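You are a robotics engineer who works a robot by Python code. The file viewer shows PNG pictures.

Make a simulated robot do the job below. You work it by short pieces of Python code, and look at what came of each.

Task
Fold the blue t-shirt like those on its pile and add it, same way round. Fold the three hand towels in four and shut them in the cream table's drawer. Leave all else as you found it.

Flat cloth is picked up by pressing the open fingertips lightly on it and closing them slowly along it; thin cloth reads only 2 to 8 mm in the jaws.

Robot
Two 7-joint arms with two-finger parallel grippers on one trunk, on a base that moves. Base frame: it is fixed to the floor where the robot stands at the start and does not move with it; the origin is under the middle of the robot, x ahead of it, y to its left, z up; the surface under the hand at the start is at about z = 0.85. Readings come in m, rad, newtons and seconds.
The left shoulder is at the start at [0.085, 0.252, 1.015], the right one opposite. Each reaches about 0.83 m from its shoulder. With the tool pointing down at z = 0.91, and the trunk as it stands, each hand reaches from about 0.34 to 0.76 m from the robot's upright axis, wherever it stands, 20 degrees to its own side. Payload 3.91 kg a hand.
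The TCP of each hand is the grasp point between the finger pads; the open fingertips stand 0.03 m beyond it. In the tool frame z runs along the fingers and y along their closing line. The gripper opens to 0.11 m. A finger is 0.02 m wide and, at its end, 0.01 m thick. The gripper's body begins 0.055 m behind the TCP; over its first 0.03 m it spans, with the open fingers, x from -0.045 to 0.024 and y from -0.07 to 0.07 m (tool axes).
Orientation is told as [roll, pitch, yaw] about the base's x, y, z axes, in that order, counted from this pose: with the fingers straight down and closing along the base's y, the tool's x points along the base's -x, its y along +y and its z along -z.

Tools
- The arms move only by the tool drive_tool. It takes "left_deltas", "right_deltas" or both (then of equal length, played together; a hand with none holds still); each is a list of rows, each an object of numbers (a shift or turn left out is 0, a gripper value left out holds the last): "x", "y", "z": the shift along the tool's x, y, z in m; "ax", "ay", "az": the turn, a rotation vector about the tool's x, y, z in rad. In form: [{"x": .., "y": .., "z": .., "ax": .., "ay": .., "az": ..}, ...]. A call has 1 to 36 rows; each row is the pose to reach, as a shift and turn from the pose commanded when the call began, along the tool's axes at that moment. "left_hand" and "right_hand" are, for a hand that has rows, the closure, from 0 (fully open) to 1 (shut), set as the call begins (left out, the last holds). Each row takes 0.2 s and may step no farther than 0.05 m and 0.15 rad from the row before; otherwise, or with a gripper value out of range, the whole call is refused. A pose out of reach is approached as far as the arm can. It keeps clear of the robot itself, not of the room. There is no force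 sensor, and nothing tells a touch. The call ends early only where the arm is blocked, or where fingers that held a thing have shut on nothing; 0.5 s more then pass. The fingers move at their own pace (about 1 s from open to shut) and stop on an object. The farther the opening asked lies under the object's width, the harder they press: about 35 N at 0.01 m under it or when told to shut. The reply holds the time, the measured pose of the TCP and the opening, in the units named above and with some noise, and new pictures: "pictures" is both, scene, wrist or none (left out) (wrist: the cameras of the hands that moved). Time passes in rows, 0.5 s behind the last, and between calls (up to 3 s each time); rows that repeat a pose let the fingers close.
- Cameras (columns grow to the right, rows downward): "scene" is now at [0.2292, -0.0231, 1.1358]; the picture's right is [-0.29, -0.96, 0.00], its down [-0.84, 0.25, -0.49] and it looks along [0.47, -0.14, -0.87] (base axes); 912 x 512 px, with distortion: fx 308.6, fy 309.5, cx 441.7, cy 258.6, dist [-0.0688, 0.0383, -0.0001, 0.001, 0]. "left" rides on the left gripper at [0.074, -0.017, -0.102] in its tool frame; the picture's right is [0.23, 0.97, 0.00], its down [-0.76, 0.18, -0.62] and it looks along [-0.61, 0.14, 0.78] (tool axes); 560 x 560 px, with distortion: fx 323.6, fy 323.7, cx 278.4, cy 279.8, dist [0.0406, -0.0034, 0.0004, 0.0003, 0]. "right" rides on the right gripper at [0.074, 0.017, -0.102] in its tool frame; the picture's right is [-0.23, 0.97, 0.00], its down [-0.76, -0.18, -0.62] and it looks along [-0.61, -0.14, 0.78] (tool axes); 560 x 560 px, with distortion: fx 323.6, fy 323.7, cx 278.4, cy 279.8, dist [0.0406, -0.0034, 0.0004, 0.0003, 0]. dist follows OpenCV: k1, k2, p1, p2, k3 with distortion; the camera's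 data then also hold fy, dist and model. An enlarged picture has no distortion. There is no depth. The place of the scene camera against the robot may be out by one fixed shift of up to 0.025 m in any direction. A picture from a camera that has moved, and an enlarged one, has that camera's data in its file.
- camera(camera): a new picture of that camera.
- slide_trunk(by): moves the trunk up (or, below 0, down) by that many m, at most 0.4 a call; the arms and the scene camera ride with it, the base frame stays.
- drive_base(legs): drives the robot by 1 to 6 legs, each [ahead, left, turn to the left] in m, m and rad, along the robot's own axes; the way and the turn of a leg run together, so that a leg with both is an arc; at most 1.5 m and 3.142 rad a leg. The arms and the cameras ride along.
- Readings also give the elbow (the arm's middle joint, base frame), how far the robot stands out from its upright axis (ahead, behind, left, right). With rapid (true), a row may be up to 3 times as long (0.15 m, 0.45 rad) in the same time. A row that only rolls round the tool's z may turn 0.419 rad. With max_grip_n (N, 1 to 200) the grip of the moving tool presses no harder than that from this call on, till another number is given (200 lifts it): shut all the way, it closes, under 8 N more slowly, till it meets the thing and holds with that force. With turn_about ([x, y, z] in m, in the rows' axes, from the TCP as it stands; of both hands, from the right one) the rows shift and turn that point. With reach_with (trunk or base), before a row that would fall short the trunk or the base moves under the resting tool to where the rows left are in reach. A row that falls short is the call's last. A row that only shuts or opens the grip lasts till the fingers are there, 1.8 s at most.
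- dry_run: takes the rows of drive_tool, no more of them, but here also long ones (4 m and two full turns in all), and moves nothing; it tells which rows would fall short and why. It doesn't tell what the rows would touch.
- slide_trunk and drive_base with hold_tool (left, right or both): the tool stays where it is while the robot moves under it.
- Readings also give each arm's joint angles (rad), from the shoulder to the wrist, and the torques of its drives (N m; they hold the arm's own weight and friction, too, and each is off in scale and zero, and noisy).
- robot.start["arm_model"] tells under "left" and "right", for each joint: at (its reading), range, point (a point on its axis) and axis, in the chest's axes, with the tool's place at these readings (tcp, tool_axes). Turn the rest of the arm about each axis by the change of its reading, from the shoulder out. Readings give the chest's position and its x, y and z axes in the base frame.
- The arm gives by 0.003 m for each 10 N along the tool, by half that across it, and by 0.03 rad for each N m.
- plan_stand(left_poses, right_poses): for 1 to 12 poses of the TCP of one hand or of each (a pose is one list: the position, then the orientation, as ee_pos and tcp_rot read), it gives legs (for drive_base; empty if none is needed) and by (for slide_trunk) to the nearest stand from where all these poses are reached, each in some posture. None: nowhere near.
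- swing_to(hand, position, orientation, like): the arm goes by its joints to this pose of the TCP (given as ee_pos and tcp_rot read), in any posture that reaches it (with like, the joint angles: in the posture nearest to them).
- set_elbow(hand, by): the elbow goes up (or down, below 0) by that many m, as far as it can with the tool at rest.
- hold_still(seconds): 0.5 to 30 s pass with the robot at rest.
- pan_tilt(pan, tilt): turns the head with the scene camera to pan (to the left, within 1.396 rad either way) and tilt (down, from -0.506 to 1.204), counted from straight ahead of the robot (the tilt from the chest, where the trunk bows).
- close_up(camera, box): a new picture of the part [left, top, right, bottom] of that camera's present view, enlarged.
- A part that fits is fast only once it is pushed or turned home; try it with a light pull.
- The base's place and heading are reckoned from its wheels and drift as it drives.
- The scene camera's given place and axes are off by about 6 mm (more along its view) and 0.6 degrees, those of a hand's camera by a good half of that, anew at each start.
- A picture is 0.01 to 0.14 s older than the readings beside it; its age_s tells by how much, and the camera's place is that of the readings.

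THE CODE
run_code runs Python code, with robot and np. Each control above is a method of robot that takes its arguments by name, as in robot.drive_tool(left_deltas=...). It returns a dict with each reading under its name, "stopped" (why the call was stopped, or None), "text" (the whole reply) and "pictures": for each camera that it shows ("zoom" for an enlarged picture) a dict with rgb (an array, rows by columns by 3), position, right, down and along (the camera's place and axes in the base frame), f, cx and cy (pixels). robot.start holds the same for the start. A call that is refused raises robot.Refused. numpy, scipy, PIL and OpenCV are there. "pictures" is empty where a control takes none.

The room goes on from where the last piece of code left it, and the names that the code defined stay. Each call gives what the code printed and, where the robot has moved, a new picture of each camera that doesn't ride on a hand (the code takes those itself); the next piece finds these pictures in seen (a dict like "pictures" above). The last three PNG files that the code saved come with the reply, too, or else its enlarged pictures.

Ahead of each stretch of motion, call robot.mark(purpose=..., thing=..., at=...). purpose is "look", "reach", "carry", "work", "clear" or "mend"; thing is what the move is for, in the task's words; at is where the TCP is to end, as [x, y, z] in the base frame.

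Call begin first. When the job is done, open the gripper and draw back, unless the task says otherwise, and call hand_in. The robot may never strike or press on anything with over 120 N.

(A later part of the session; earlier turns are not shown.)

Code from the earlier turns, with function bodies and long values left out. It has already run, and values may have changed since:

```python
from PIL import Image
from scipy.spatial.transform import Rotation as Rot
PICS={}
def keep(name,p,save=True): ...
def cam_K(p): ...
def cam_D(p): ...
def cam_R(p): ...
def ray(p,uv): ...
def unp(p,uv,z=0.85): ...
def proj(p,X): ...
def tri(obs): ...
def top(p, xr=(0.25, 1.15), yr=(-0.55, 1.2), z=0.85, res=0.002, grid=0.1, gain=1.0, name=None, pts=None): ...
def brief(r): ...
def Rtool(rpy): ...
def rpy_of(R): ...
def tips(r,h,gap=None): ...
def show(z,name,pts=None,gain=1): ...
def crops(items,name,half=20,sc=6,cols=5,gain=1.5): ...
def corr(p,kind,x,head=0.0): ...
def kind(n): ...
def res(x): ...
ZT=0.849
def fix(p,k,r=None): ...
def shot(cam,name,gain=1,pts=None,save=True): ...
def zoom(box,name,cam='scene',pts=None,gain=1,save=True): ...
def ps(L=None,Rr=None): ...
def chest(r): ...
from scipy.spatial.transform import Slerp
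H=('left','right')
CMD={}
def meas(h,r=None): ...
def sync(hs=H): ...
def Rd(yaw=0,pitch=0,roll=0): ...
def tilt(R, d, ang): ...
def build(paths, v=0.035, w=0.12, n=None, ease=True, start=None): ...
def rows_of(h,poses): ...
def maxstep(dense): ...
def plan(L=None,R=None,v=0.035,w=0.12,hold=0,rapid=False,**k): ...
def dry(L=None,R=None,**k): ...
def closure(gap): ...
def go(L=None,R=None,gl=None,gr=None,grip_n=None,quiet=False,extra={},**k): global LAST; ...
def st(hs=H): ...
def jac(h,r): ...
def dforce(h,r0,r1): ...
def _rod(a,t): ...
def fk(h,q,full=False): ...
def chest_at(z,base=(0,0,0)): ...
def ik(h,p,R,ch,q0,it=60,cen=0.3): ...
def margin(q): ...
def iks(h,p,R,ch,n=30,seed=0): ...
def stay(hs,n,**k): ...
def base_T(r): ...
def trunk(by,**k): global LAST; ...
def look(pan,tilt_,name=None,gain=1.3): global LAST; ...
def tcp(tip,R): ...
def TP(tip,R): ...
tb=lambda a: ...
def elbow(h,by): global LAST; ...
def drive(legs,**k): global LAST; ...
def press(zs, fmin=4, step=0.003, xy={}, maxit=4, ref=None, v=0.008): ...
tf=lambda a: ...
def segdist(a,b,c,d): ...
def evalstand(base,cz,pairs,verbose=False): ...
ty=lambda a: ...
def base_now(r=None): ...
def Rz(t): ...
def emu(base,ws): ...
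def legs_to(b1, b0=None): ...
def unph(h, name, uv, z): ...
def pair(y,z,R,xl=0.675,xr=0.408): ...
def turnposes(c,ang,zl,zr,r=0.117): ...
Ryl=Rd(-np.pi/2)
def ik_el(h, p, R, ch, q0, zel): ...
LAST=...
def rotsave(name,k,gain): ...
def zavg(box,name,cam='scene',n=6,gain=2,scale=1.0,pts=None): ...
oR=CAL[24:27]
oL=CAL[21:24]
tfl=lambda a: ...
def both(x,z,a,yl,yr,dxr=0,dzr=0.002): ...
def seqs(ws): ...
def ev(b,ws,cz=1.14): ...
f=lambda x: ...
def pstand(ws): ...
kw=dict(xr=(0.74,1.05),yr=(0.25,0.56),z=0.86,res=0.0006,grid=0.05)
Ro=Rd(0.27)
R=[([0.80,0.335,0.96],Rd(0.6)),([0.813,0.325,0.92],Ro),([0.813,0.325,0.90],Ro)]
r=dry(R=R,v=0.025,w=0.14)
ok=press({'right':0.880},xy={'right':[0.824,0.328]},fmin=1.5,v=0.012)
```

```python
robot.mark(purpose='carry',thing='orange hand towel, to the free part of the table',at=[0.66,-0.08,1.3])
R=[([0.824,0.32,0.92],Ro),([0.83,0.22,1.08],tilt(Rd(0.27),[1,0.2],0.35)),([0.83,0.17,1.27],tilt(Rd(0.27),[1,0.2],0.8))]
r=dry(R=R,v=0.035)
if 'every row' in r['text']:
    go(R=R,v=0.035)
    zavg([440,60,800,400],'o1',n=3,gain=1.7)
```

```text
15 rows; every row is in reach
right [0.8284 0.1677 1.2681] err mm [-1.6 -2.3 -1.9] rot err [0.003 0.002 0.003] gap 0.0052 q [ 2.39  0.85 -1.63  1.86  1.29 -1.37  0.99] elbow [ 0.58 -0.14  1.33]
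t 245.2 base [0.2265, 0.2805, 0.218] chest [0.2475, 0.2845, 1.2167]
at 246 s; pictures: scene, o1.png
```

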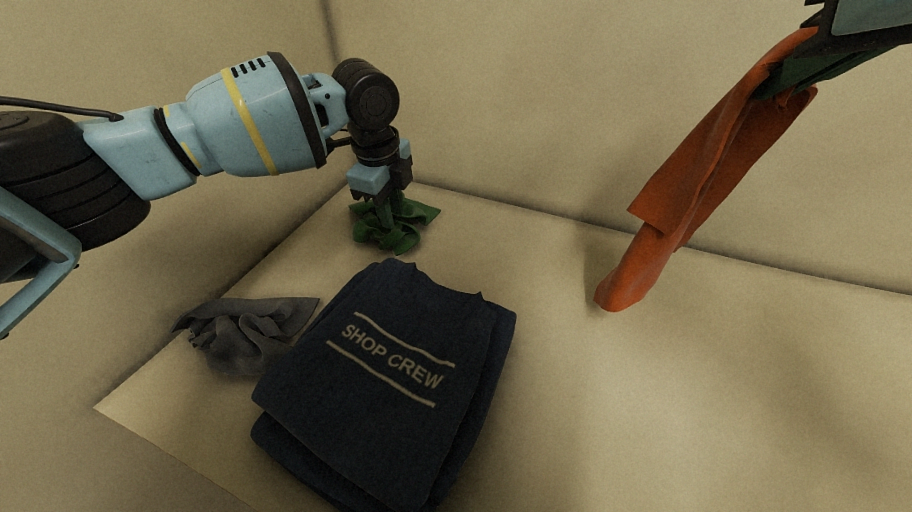

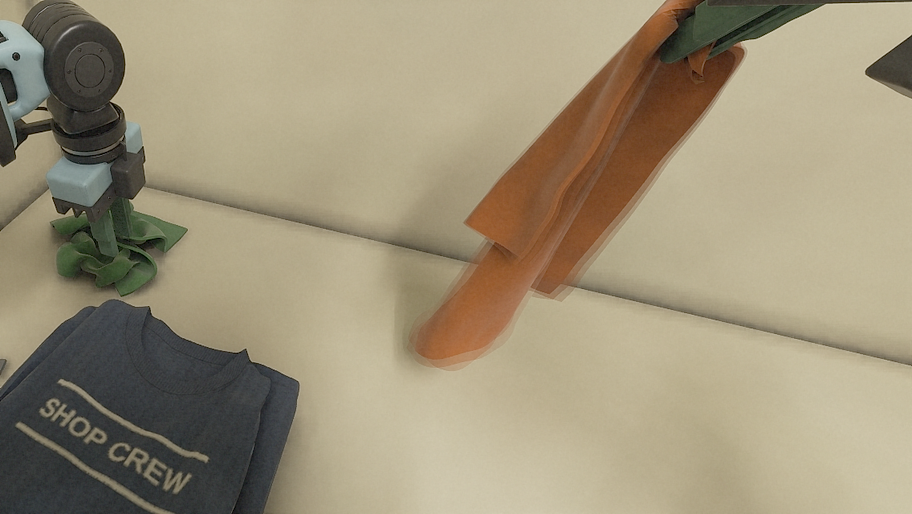

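```python
drive([legs_to((0.03,0.04,0.0))])
p=look(-0.25,0.6,'s6',gain=1.5)
```

```text
left [0.6105 0.2465 1.0227] err mm [-2.6  2.4  1.9] rot err [-0.001 -0.003  0.008] gap 0.0255 q [ 1.84  0.58 -1.49  1.4   1.46 -1.53 -0.97] elbow [0.36 0.45 1.2 ]
right [ 0.5949 -0.1975  1.2681] err mm [-2.  -1.9 -1.9] rot err [ 0.004  0.004 -0.003] gap 0.0052 q [ 2.39  0.85 -1.63  1.86  1.29 -1.38  1.  ] elbow [ 0.29 -0.44  1.33]
t 252.1 base [0.0267, 0.0325, 0.016] chest [0.0493, 0.0337, 1.2169]
at 254 s; pictures: scene, s6.png
```

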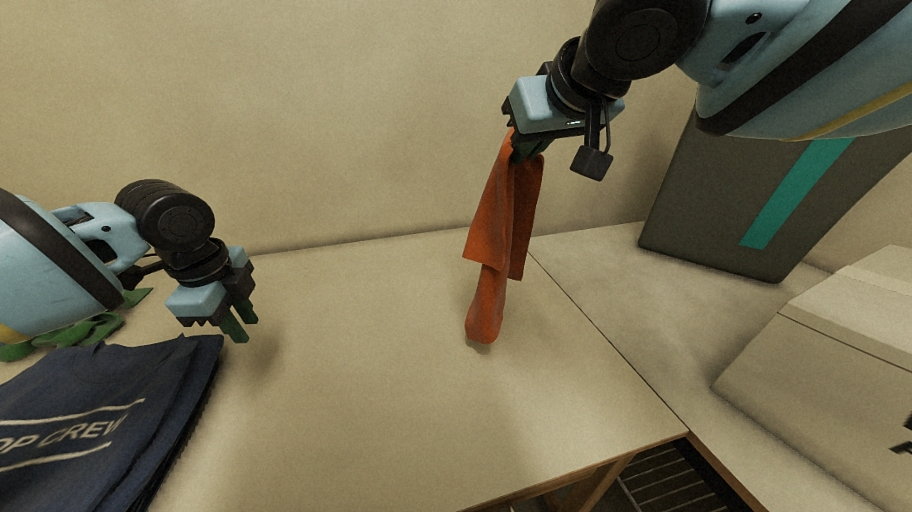

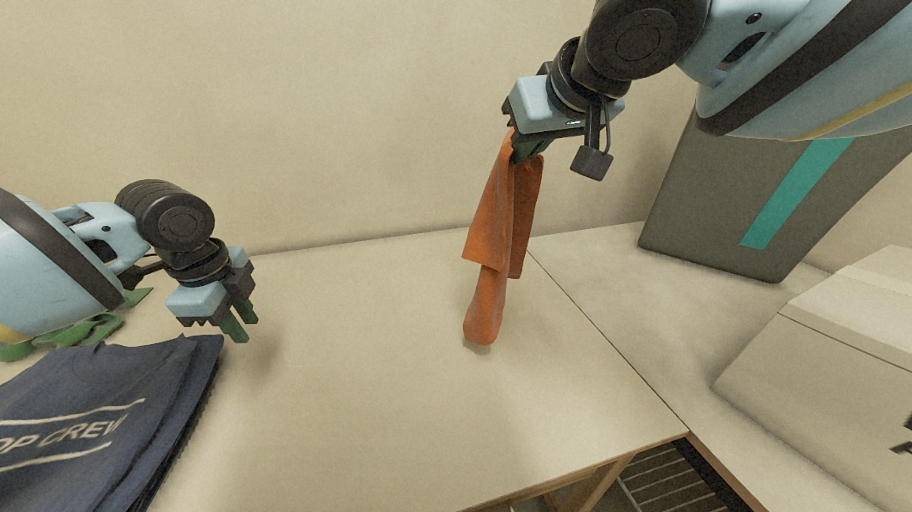

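```python
zavg([420,110,620,360],'o1',n=1,gain=1.7); shot('right','r3',gain=1.6); shot('left','l3',gain=1.6)
```

```text
at 258 s; pictures: o1.png, r3.png, l3.png
```

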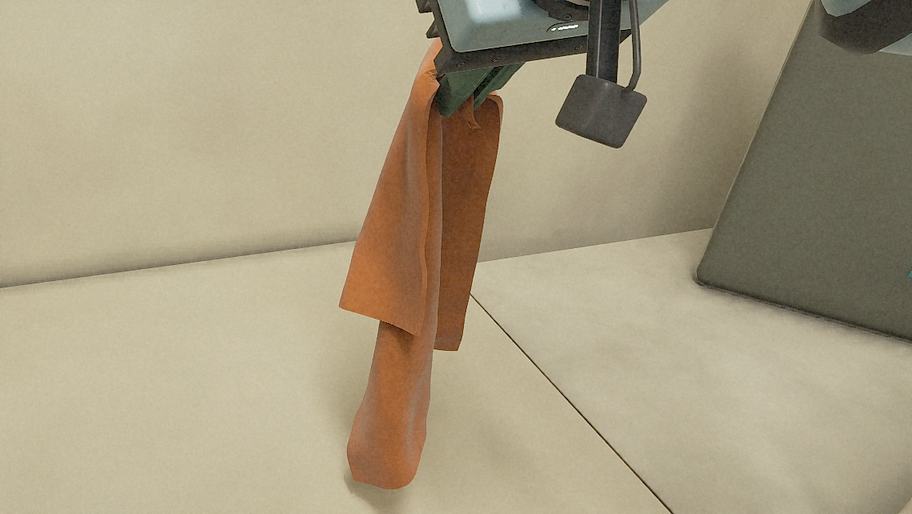

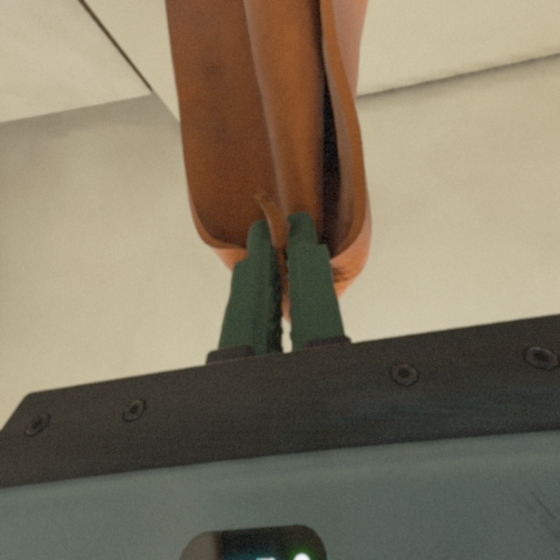

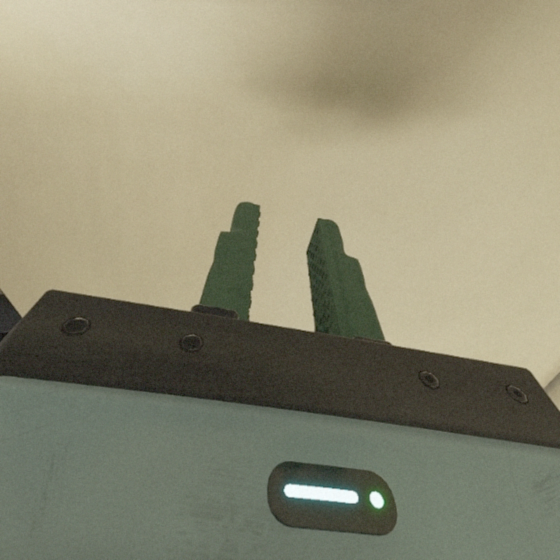

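```python
def at_x(p,uv,x):
    d=ray(p,uv)[0]; o=np.array(p['position']); return o+d*(x-o[0])/d[0]
for x in(0.58,0.62,0.66): print(at_x(PICS['o1'],(340,307),x),at_x(PICS['o1'],(385,488),x))
B=at_x(PICS['o1'],(340,307),0.61)
Rl=tilt(Ryl,[0,-1],1.25)
L=[TP([0.60,B[1]+0.10,B[2]+0.04],Rl)]
print(evalstand(base_now(),1.215,[{'left':L[0]}],True)[:2])
r=dry(L,w=0.14)
if 'every row' in r['text']:
    robot.mark(purpose='reach',thing='orange hand towel, second corner',at=B.round(3).tolist())
    go(L,w=0.14,gl=0.08,grip_n=200)
    zavg([420,110,620,360],'o1',n=1,gain=1.7); shot('left','l3',gain=1.6)
```

```text
[ 0.58   -0.1031  1.1076] [ 0.58   -0.158   0.8897]
[ 0.62   -0.1164  1.0787] [ 0.62   -0.1774  0.8364]
[ 0.66   -0.1296  1.0498] [ 0.66   -0.1967  0.7832]
left [0.6   0.015 1.135] [ 1.52  0.34 -0.99  1.28  2.05 -1.03 -0.95] el [0.36 0.38 1.11] wrist in chest [0.54 0.15 0.15]
(np.float64(0.742628677938955), 9)
11 rows; every row is in reach
left [0.5988 0.018  1.1379] err mm [-1.2  2.6  2.5] rot err [-0.001 -0.004  0.007] gap 0.0795 q [ 1.52  0.36 -0.99  1.33  2.03 -1.   -0.92] elbow [0.37 0.39 1.11]
t 262.5 base [0.0266, 0.0324, 0.016] chest [0.0493, 0.0339, 1.2172]
at 262 s; pictures: scene, o1.png, l3.png
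```

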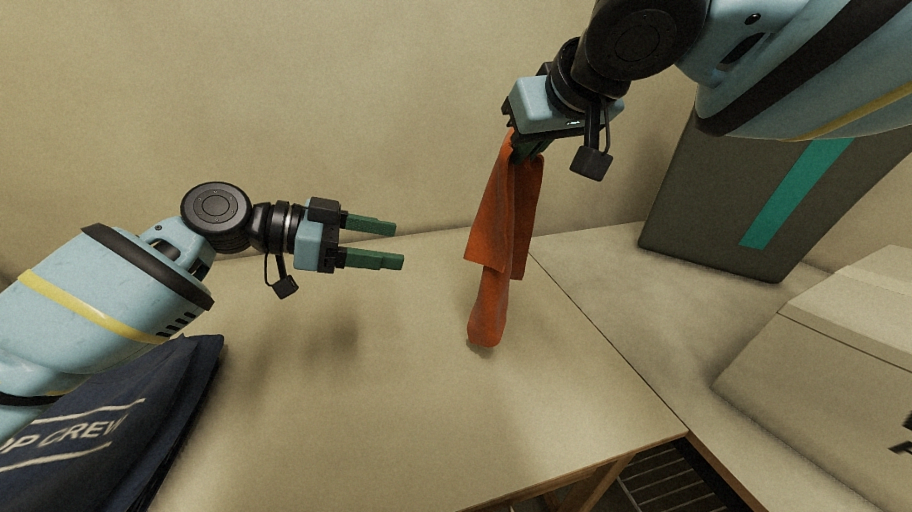

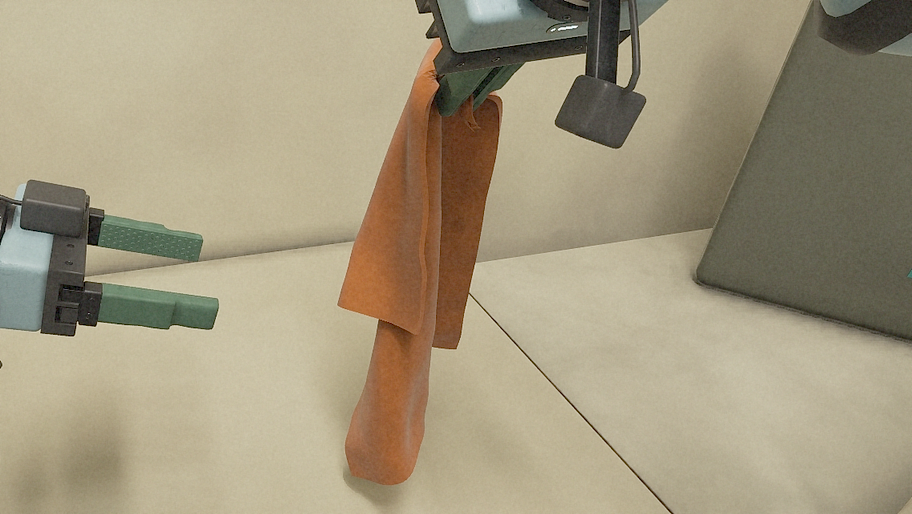

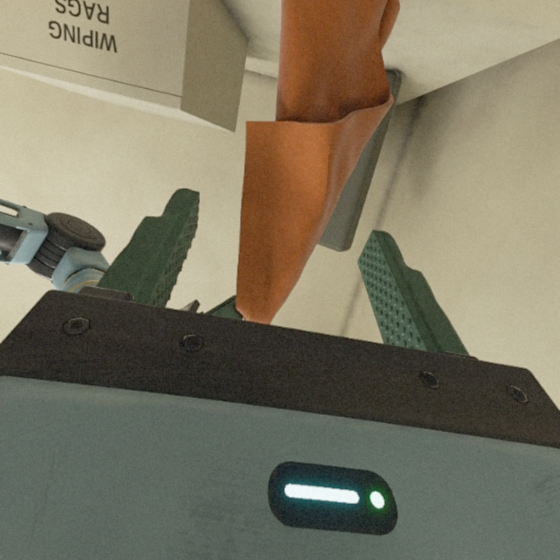

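```python
zavg([200,40,440,330],'l4','left',n=1,gain=1.7)
for a_ in((415,333),(338,305)):
    for b_ in((246,122),(337,124),(391,100)):
        X,e=tri([(PICS['o1'],a_),(PICS['l3'],b_)]); print(a_,b_,X,np.round(e,4))
zavg([450,190,540,290],'o2',n=1,gain=1.8)
```

```text
(415, 333) (246, 122) [ 0.5698 -0.1614  1.0811] [0.0004 0.0004]
(415, 333) (337, 124) [ 0.6381 -0.1895  1.0485] [0.0178 0.0178]
(415, 333) (391, 100) [ 0.6862 -0.2124  1.0128] [0.0206 0.0206]
(338, 305) (246, 122) [ 0.5786 -0.1024  1.0958] [0.0123 0.0123]
(338, 305) (337, 124) [ 0.6346 -0.1194  1.071 ] [0.0002 0.0002]
(338, 305) (391, 100) [ 0.6716 -0.1314  1.0452] [0.0009 0.0009]
at 262 s; pictures: l4.png, o2.png
```

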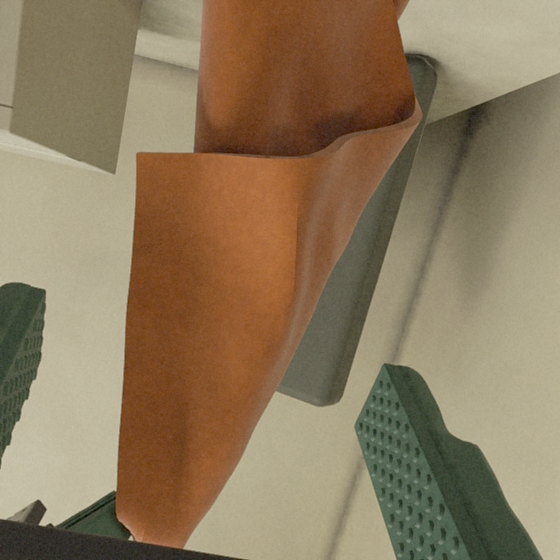

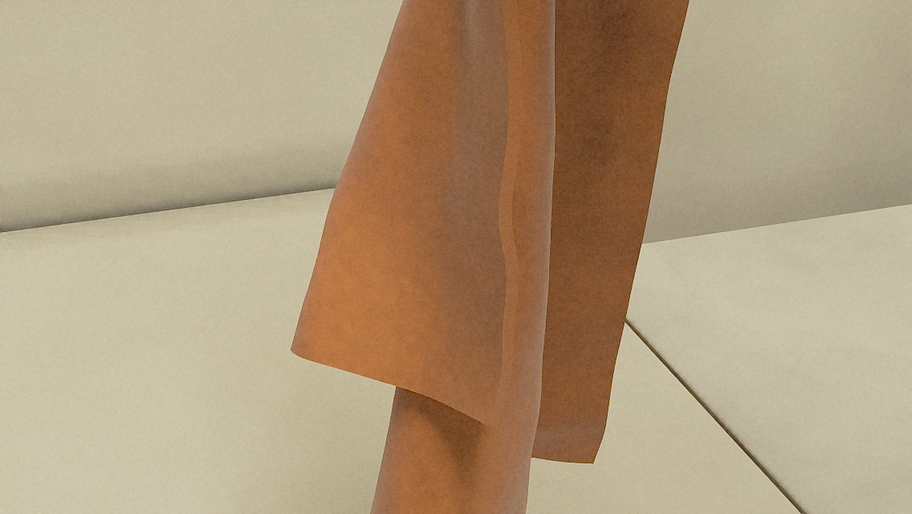

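```python
st()
pR,RR_=CMD['right']; ax=np.array([0.62,-0.19,0]); B=np.array([0.5698,-0.1614,1.0811]); fd=np.array([0.9,0.4,0]); fd/=np.linalg.norm(fd)
def Rpoint(d,el,up=False):
    # fingers along the horizontal direction d, dipped by el; jaws close horizontally; camera below (or above)
    d=np.array([d[0],d[1],0.]); d/=np.linalg.norm(d); z=d*np.cos(el)+np.array([0,0,-1.])*np.sin(el)
    y=np.cross([0,0,1.],d)*(-1 if up else 1); return np.c_[np.cross(y,z),y,z]
for ang,dy in((-0.6,0.12),(-0.8,0.10),(-1.0,0.08)):
    D=Rz(ang); sh=np.array([0,dy,0]); pn=ax+sh+D@(pR-ax); Bn=ax+sh+D@(B-ax); dn=D@fd
    Rl=Rpoint(dn,0.2)
    L=[TP(Bn-0.09*dn+[0,0,0.03],Rl)]; R=[(pn,D@RR_)]
    print(ang,Bn,dn,evalstand(base_now(),1.217,[{'left':L[0],'right':R[0]}],True)[:2]); dry(L,R,w=0.1)
```

```text
left [0.5988 0.018  1.1379] err mm [-1.2  2.6  2.5] rot err [-0.001 -0.004  0.007] gap 0.0795 q [ 1.52  0.36 -0.99  1.33  2.03 -1.   -0.92] elbow [0.37 0.39 1.11]
right [ 0.5951 -0.1972  1.2681] err mm [-1.8 -1.6 -1.9] rot err [ 0.004  0.004 -0.001] gap 0.0052 q [ 2.38  0.85 -1.63  1.86  1.29 -1.38  1.  ] elbow [ 0.29 -0.44  1.33]
t 262.5 base [0.0266, 0.0324, 0.016] chest [0.0493, 0.0339, 1.2172]
left [0.477 0.004 1.117] [ 1.59  0.22 -1.54  2.19 -0.06 -1.77  1.47] el [0.38 0.33 1.12] wrist in chest [0.26 0.   0.01]
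right [ 0.598 -0.062  1.27 ] [ 2.39  0.23 -1.71  1.45  1.29 -1.78  1.64] el [ 0.35 -0.26  1.37] wrist in chest [ 0.37 -0.02  0.31]
-0.6 [ 0.5947 -0.0181  1.0811] [ 0.9835 -0.1808  0.    ] (np.float64(0.22574434252939501), np.float64(0.205323249852206))
16 rows; every row is in reach
left [0.495 0.01  1.117] [ 1.51  0.37 -1.44  2.22 -0.04 -1.45  1.35] el [0.36 0.38 1.1 ] wrist in chest [0.29 0.04 0.02]
right [ 0.6   -0.077  1.27 ] [ 2.4   0.19 -1.76  1.35  1.33 -1.87  1.74] el [ 0.35 -0.25  1.38] wrist in chest [ 0.39 -0.02  0.31]
-0.8 [ 0.6055 -0.0341  1.0811] [ 0.928  -0.3726  0.    ] (np.float64(0.13935775687300955), np.float64(0.20532324985220604))
14 rows; every row is in reach
left [0.517 0.013 1.117] [ 1.44  0.48 -1.32  2.17  0.07 -1.09  1.18] el [0.34 0.42 1.09] wrist in chest [0.33 0.08 0.03]
right [ 0.603 -0.094  1.27 ] [ 2.4   0.14 -1.81  1.23  1.37 -1.94  1.83] el [ 0.36 -0.23  1.37] wrist in chest [ 0.41 -0.02  0.32]
-1.0 [ 0.6169 -0.0523  1.0811] [ 0.8355 -0.5495  0.    ] (np.float64(0.06314234637230132), np.float64(0.205323249852206))
12 rows; every row is in reach
at 262 s; pictures: scene
```

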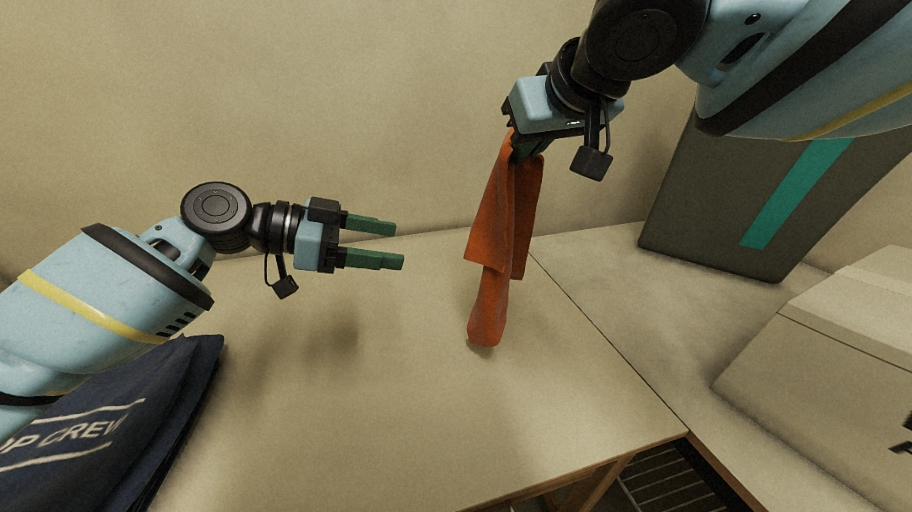

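```python
ang,dy=-0.8,0.10
D=Rz(ang); sh=np.array([0,dy,0]); pn=ax+sh+D@(pR-ax); Bn=ax+sh+D@(B-ax); dn=D@fd
Rl=Rpoint(dn,0.2)
go([TP(Bn-0.09*dn+[0,0,0.03],Rl)],[(pn,D@RR_)],w=0.1,gl=0.045)
uv=proj(shot('scene','s6',save=False),Bn)[0]; print(uv)
zavg([uv[0]-80,uv[1]-70,uv[0]+80,uv[1]+50],'o1',n=1,gain=1.7); zavg([170,40,420,300],'l4','left',n=1,gain=1.7)
```

```text
left [0.4933 0.0124 1.118 ] err mm [-1.4  2.   0.9] rot err [-0.002 -0.006  0.006] gap 0.0447 q [ 1.14  0.25 -1.1   2.24 -0.18 -1.44  0.93] elbow [0.31 0.35 1.  ]
right [ 0.5988 -0.0796  1.2685] err mm [-1.1 -2.3 -1.5] rot err [ 0.003  0.004 -0.006] gap 0.0049 q [ 2.48  0.19 -1.84  1.4   1.41 -1.82  1.78] elbow [ 0.35 -0.25  1.39]
t 265.8 base [0.0266, 0.0324, 0.016] chest [0.0497, 0.0338, 1.2167]
[416.4099 269.7686]
at 267 s; pictures: scene, o1.png, l4.png
```

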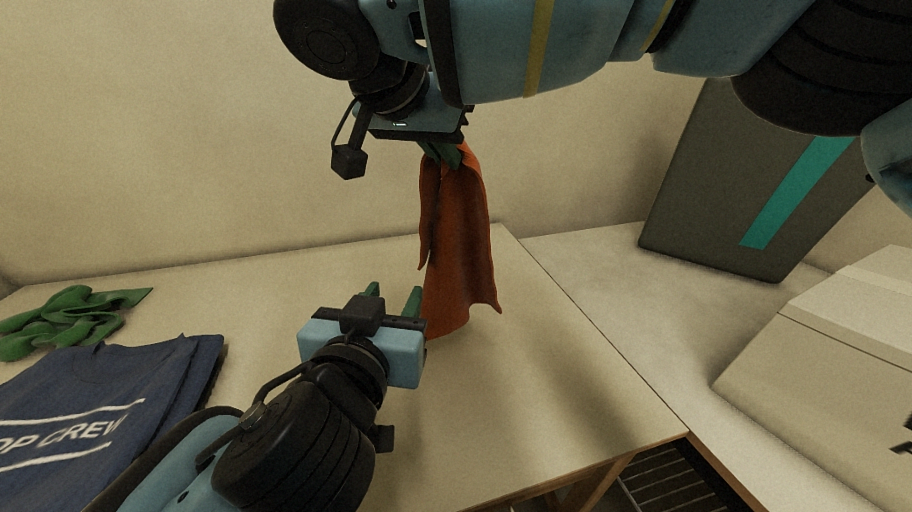

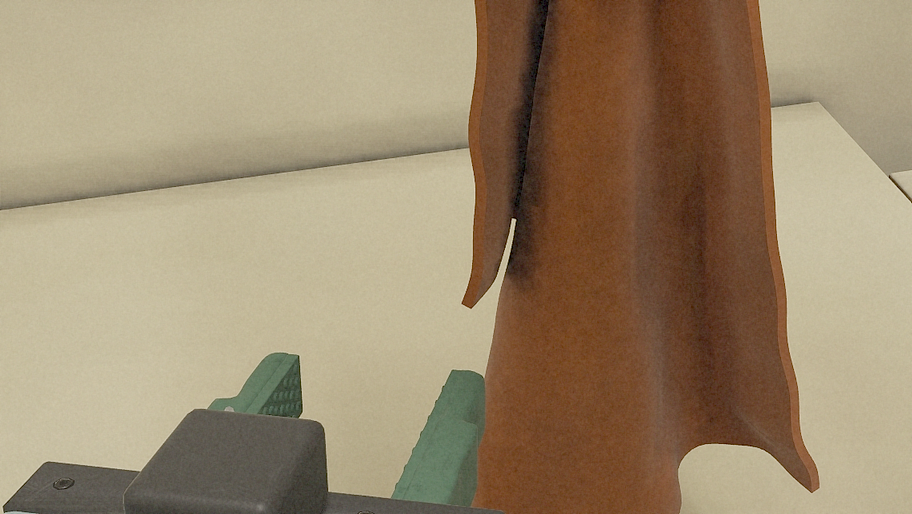

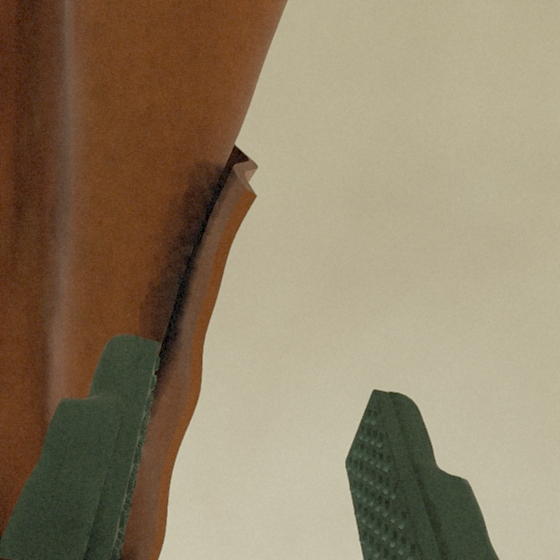

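```python
zavg([uv[0]-80,uv[1]-70,uv[0]+80,uv[1]+50],'o1',n=1,gain=1.7); zavg([170,40,420,300],'l4','left',n=1,gain=1.7)
Bc,e=tri([(PICS['o1'],(466,305)),(PICS['l4'],(252,194))]); print(Bc,e)
print(tri([(PICS['o1'],(513,220)),(PICS['l4'],(236,148))]))
print(tri([(PICS['o1'],(474,125)),(PICS['l4'],(198,390))]))
```

```text
[ 0.6021 -0.037   1.0816] [0.0011256097511437263, 0.0011256097511437096]
(array([ 0.6692, -0.0684,  1.0711]), [0.0021094501137567403, 0.002109450113756976])
(array([ 0.6134, -0.0448,  1.1489]), [0.0014764539196729023, 0.001476453919672893])
at 270 s; pictures: o1.png, l4.png
```

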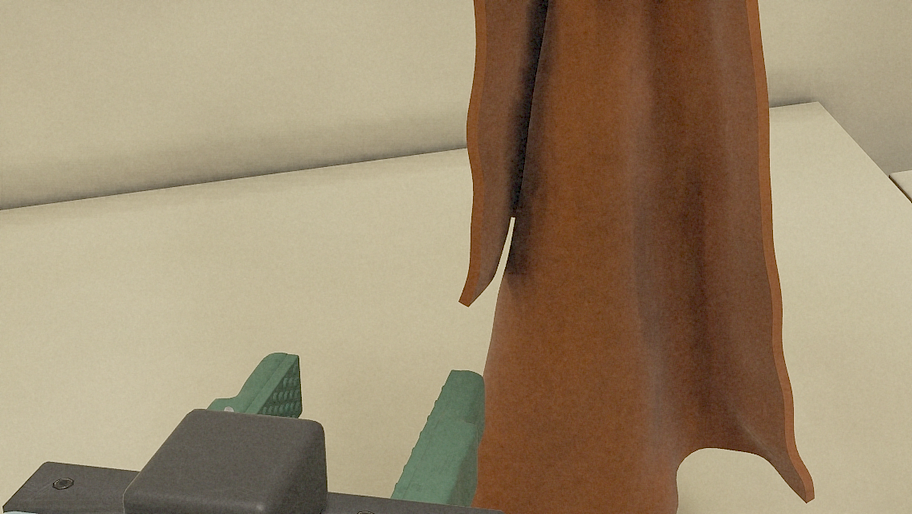

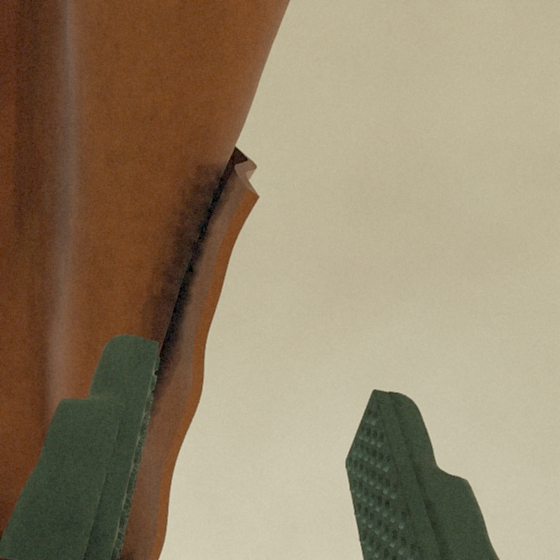

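```python
d=np.array([0.91,-0.41,0]); n_=np.array([0.41,0.91,0]); Bc=np.array([0.602,-0.036,1.082])
Rl=Rpoint(d,0.1); g=Bc-oL+[0,0,0.014]+0.002*n_
L=[TP(g-0.03*d,Rl),TP(g+0.026*d,Rl)]
r=dry(L,v=0.02)
if 'every row' in r['text']:
    go(L,v=0.02,gl=0.036)
    zavg([uv[0]-80,uv[1]-70,uv[0]+80,uv[1]+50],'o1',n=1,gain=1.7); zavg([170,100,420,340],'l4','left',n=1,gain=1.7)
```

```text
8 rows; every row is in reach
left [ 0.5969 -0.0283  1.0974] err mm [-1.2  2.3  2.1] rot err [ 0.001 -0.     0.008] gap 0.0357 q [ 1.2   0.18 -1.11  1.82 -0.23 -1.02  1.02] elbow [0.33 0.32 1.01]
t 271.9 base [0.0266, 0.0324, 0.016] chest [0.0496, 0.0338, 1.2169]
at 273 s; pictures: scene, o1.png, l4.png
```

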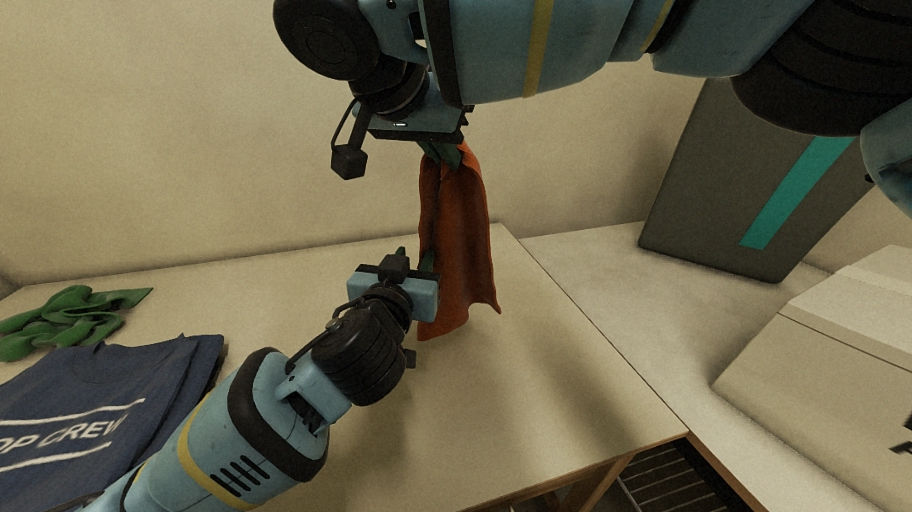

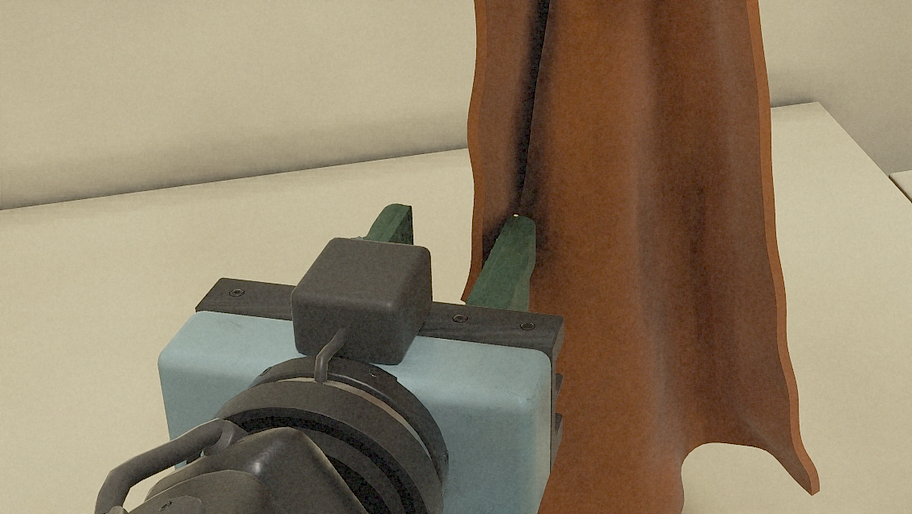

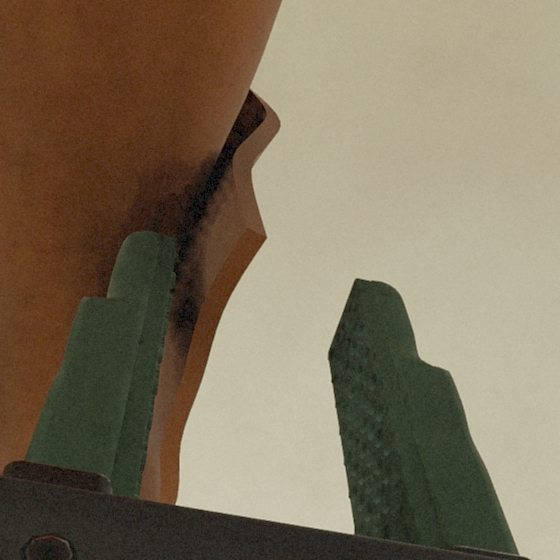

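```python
go([TP(g+0.029*d-0.006*n_,Rl)],n=2,hold=3,ease=False,gl=0,grip_n=25)
zavg([170,100,420,340],'l4','left',n=1,gain=1.7)
# plan the spread: edge along y, both tools pointing down and a little forward
def spread(x,z,a,yc,wd,yawr=0.5):
    return TP([x,yc+wd/2,z],tilt(Ryl,[1,0],a)),TP([x,yc-wd/2,z],tilt(Rd(yawr),[1,0],a))
print(np.linalg.norm(CMD['left'][0]+0.03*CMD['left'][1][:,2]-CMD['right'][0]-0.03*CMD['right'][1][:,2]))
w=spread(0.62,1.235,0.6,0.0,0.19,0.0)
print(evalstand(base_now(),1.217,[dict(zip(H,w))],True)[:2])
mid=(TP([0.62,0.05,1.14],Slerp([0,1],Rot.from_matrix([Rl,w[0][1]]))(0.5).as_matrix()),TP([0.62,-0.10,1.24],Slerp([0,1],Rot.from_matrix([CMD['right'][1],w[1][1]]))(0.5).as_matrix()))
L,R=seqs([mid,w]); r=dry(L,R,v=0.025)
```

```text
left [ 0.5983 -0.035   1.097 ] err mm [-0.   2.3  1.7] rot err [ 0.001 -0.001  0.008] gap 0.0029 q [ 1.21  0.16 -1.11  1.8  -0.24 -1.02  1.02] elbow [0.33 0.32 1.01]
t 274.4 base [0.0266, 0.0324, 0.016] chest [0.0494, 0.0339, 1.2169]
0.16307106516045014
left [0.603 0.095 1.26 ] [ 2.27  0.3  -1.52  1.44  1.39 -1.53 -0.44] el [0.36 0.36 1.34] wrist in chest [0.38 0.06 0.32]
right [ 0.603 -0.095  1.26 ] [ 2.32  0.51 -1.59  1.58  1.44 -1.49  1.09] el [ 0.34 -0.35  1.35] wrist in chest [ 0.37 -0.13  0.32]
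(np.float64(0.4724500209893212), np.float64(0.19))
16 rows; every row is in reach
at 275 s; pictures: scene, l4.png
```

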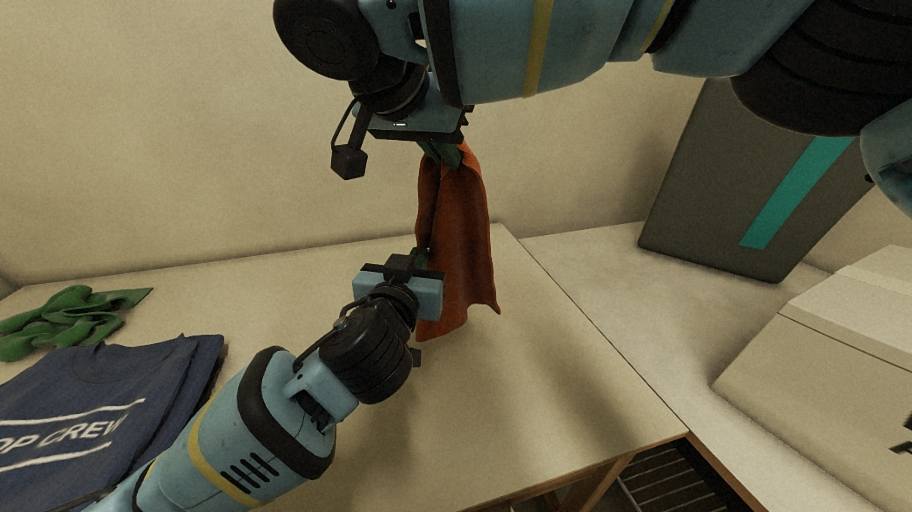

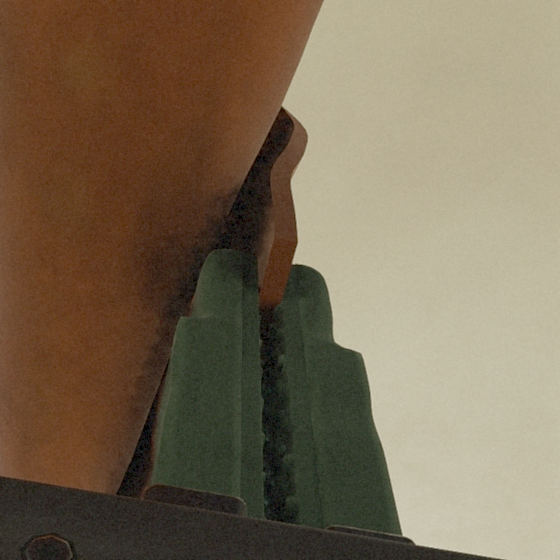

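```python
st()
print(L); print(R)
shot('scene','s0')
```

```text
left [ 0.5983 -0.035   1.097 ] err mm [-0.   2.3  1.7] rot err [ 0.001 -0.001  0.008] gap 0.0029 q [ 1.21  0.16 -1.11  1.8  -0.24 -1.02  1.02] elbow [0.33 0.32 1.01]
right [ 0.5987 -0.0794  1.2686] err mm [-1.2 -2.1 -1.4] rot err [ 0.003  0.004 -0.004] gap 0.0049 q [ 2.48  0.19 -1.84  1.4   1.41 -1.82  1.78] elbow [ 0.35 -0.25  1.39]
t 274.4 base [0.0266, 0.0324, 0.016] chest [0.0494, 0.0339, 1.2169]
[(array([0.5977, 0.061 , 1.1567]), array([[-0.1548,  0.6493,  0.7446],
       [ 0.7184,  0.5914, -0.3663],
       [-0.6782,  0.4782, -0.558 ]])), (array([0.6031, 0.095 , 1.2598]), array([[-0.    ,  0.8253,  0.5646],
       [ 1.    ,  0.    ,  0.    ],
       [-0.    ,  0.5646, -0.8253]]))]
[(array([ 0.6025, -0.092 ,  1.263 ]), array([[-0.7254,  0.3669,  0.5825],
       [ 0.2554,  0.9292, -0.2671],
       [-0.6392, -0.045 , -0.7677]])), (array([ 0.6031, -0.095 ,  1.2598]), array([[-0.8253,  0.    ,  0.5646],
       [ 0.    ,  1.    ,  0.    ],
       [-0.5646,  0.    , -0.8253]]))]
at 276 s; pictures: s0.png
```

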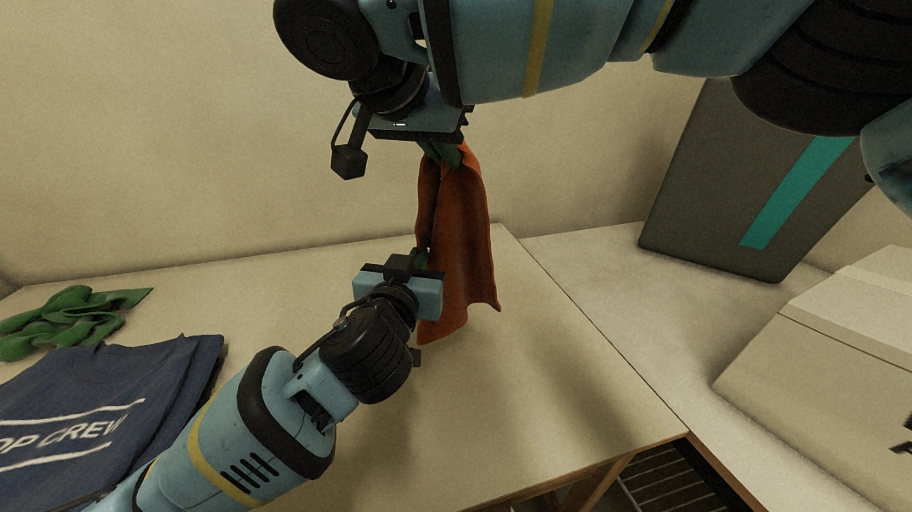

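```python
robot.mark(purpose='work',thing='orange hand towel',at=[0.603,0.095,1.26])
go(L,R,v=0.025)
shot('scene','s0',gain=1.3)
```

```text
left [0.6005 0.098  1.2612] err mm [-2.6  3.   1.4] rot err [ 0.    -0.004  0.009] gap 0.0032 q [ 2.11  0.28 -1.25  1.49  1.19 -1.74 -0.46] elbow [0.38 0.36 1.29]
right [ 0.6018 -0.0964  1.2583] err mm [-1.3 -1.4 -1.5] rot err [ 0.     0.001 -0.003] gap 0.0052 q [ 2.4   0.53 -1.66  1.62  1.49 -1.45  1.12] elbow [ 0.34 -0.36  1.36]
t 279.8 base [0.0266, 0.0324, 0.016] chest [0.049, 0.0341, 1.2178]
at 280 s; pictures: scene, s0.png
```

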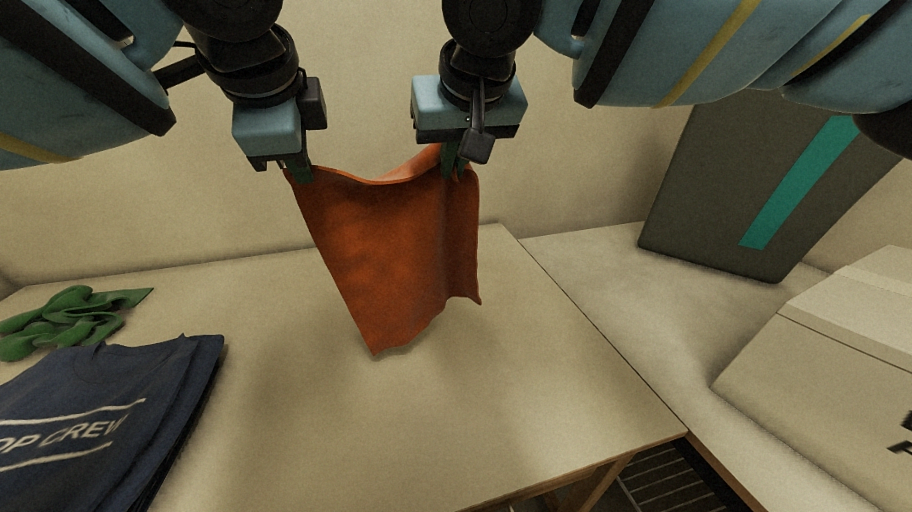

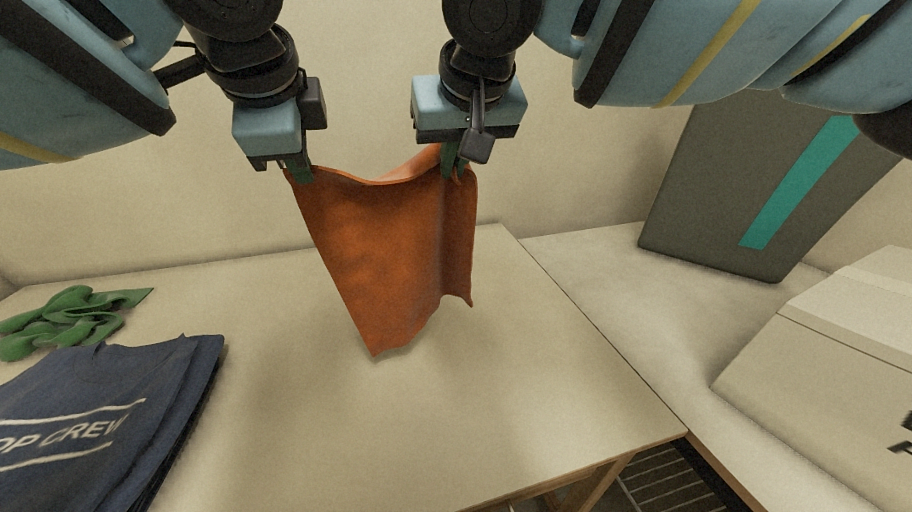

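```python
zoom([270,110,510,380],'z0',gain=1.5)
zoom([400,120,500,220],'z1',gain=1.6)
shot('right','r0',gain=1.4)
```

```text
at 284 s; pictures: z0.png, z1.png, r0.png
```

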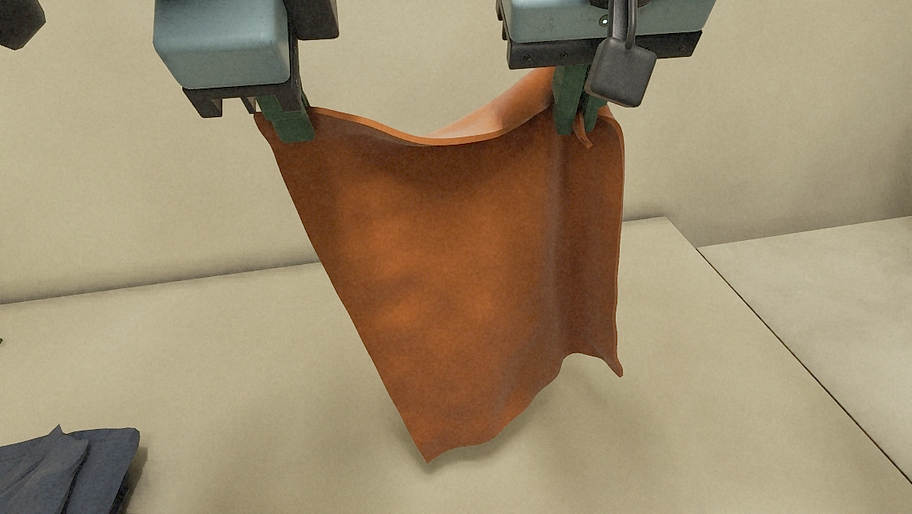

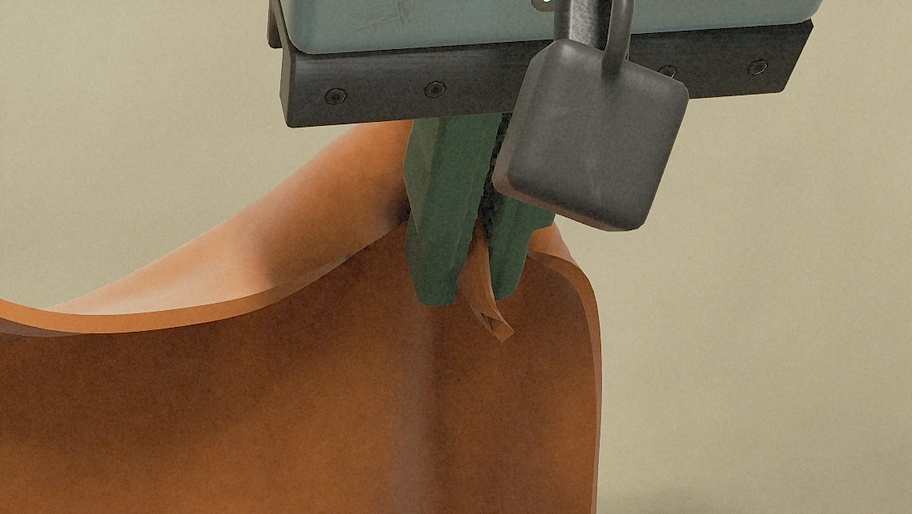

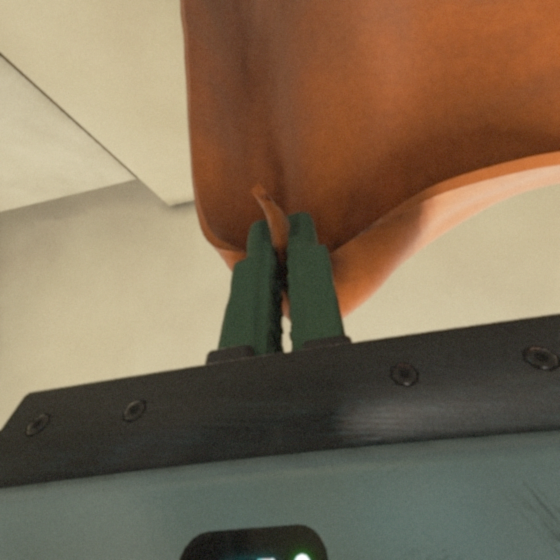

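```python
ws=[spread(0.50,1.225,0.5,0.0,0.21,0.7),spread(0.50,1.19,0.5,0.0,0.21,0.7),spread(0.70,1.01,0.4,0.0,0.21,0.7),spread(0.80,0.98,0.4,0,0.21,0.7),spread(0.72,1.02,0.4,0,0.21,0.7),spread(0.55,0.865,0.6,0,0.21,0.7)]
L,R=seqs(ws); r=dry(L,R); print(r['text'][:1500])
print(oL,oR)
```

```text
29 rows; left hand would fall short: row 18, 19 (row 18: the arm is stretched; short by 0.025 m and 0.0 rad; another posture of the arm reaches the last pose; with reach_with the robot looks for a place from which the rows are in reach)
right hand would fall short: row 19 (row 19: the arm is stretched; short by 0.003 m and 0.0 rad; another posture of the arm reaches the last pose; with reach_with the robot looks for a place from which the rows are in reach)
left hand would fall short: row 18, 19 (row 18: the arm is stretched; short by 0.025 m and 0.0 rad; another posture of the arm reaches the last pose; with reach_with the robot looks for a place from which the rows are in reach)
right hand would fall short: row 19 (row 19: the arm is stretched; short by 0.003 m and 0.0 rad; another posture of the arm reaches the last pose; with reach_with the robot looks for a place from which the rows are in reach)
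[ 0.0012 -0.002   0.0037] [-0.0014  0.0018 -0.0032]
at 284 s; pictures: scene
```

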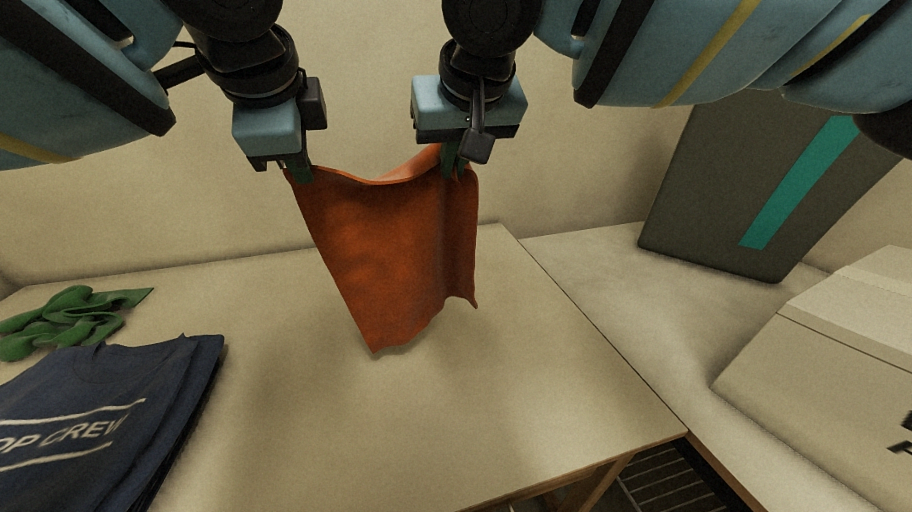

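```python
ws=[spread(0.48,1.225,0.45,0.0,0.21,0.7),spread(0.52,1.18,0.45,0.0,0.21,0.7),spread(0.76,1.0,0.6,0.0,0.21,0.7),spread(0.70,1.01,0.6,0,0.21,0.7),spread(0.53,0.865,0.6,0,0.21,0.7)]
L,R=seqs(ws); r=dry(L,R)
if 'every row' in r['text']:
    robot.mark(purpose='work',thing='orange hand towel',at=ws[0][0][0].round(3).tolist())
    r0=LAST
    go(L[:1],R[:1],v=0.025)
    shot('scene','s0',gain=1.3)
    zoom([230,130,530,470],'z0',gain=1.5)
```

```text
27 rows; every row is in reach
left [0.4646 0.1064 1.2541] err mm [-2.4  1.4  2.1] rot err [ 0.002 -0.009  0.009] gap 0.0032 q [ 2.32  0.43 -1.4   1.9   1.61 -1.73 -0.11] elbow [0.34 0.4  1.35]
right [ 0.4659 -0.1063  1.2506] err mm [-1.1 -1.3 -1.4] rot err [ 0.006  0.006 -0.004] gap 0.0052 q [ 2.5   0.68 -1.61  2.02  1.72 -1.58  0.65] elbow [ 0.3  -0.4   1.37]
t 286.2 base [0.0266, 0.0324, 0.016] chest [0.0484, 0.034, 1.2187]
at 287 s; pictures: scene, s0.png, z0.png
```

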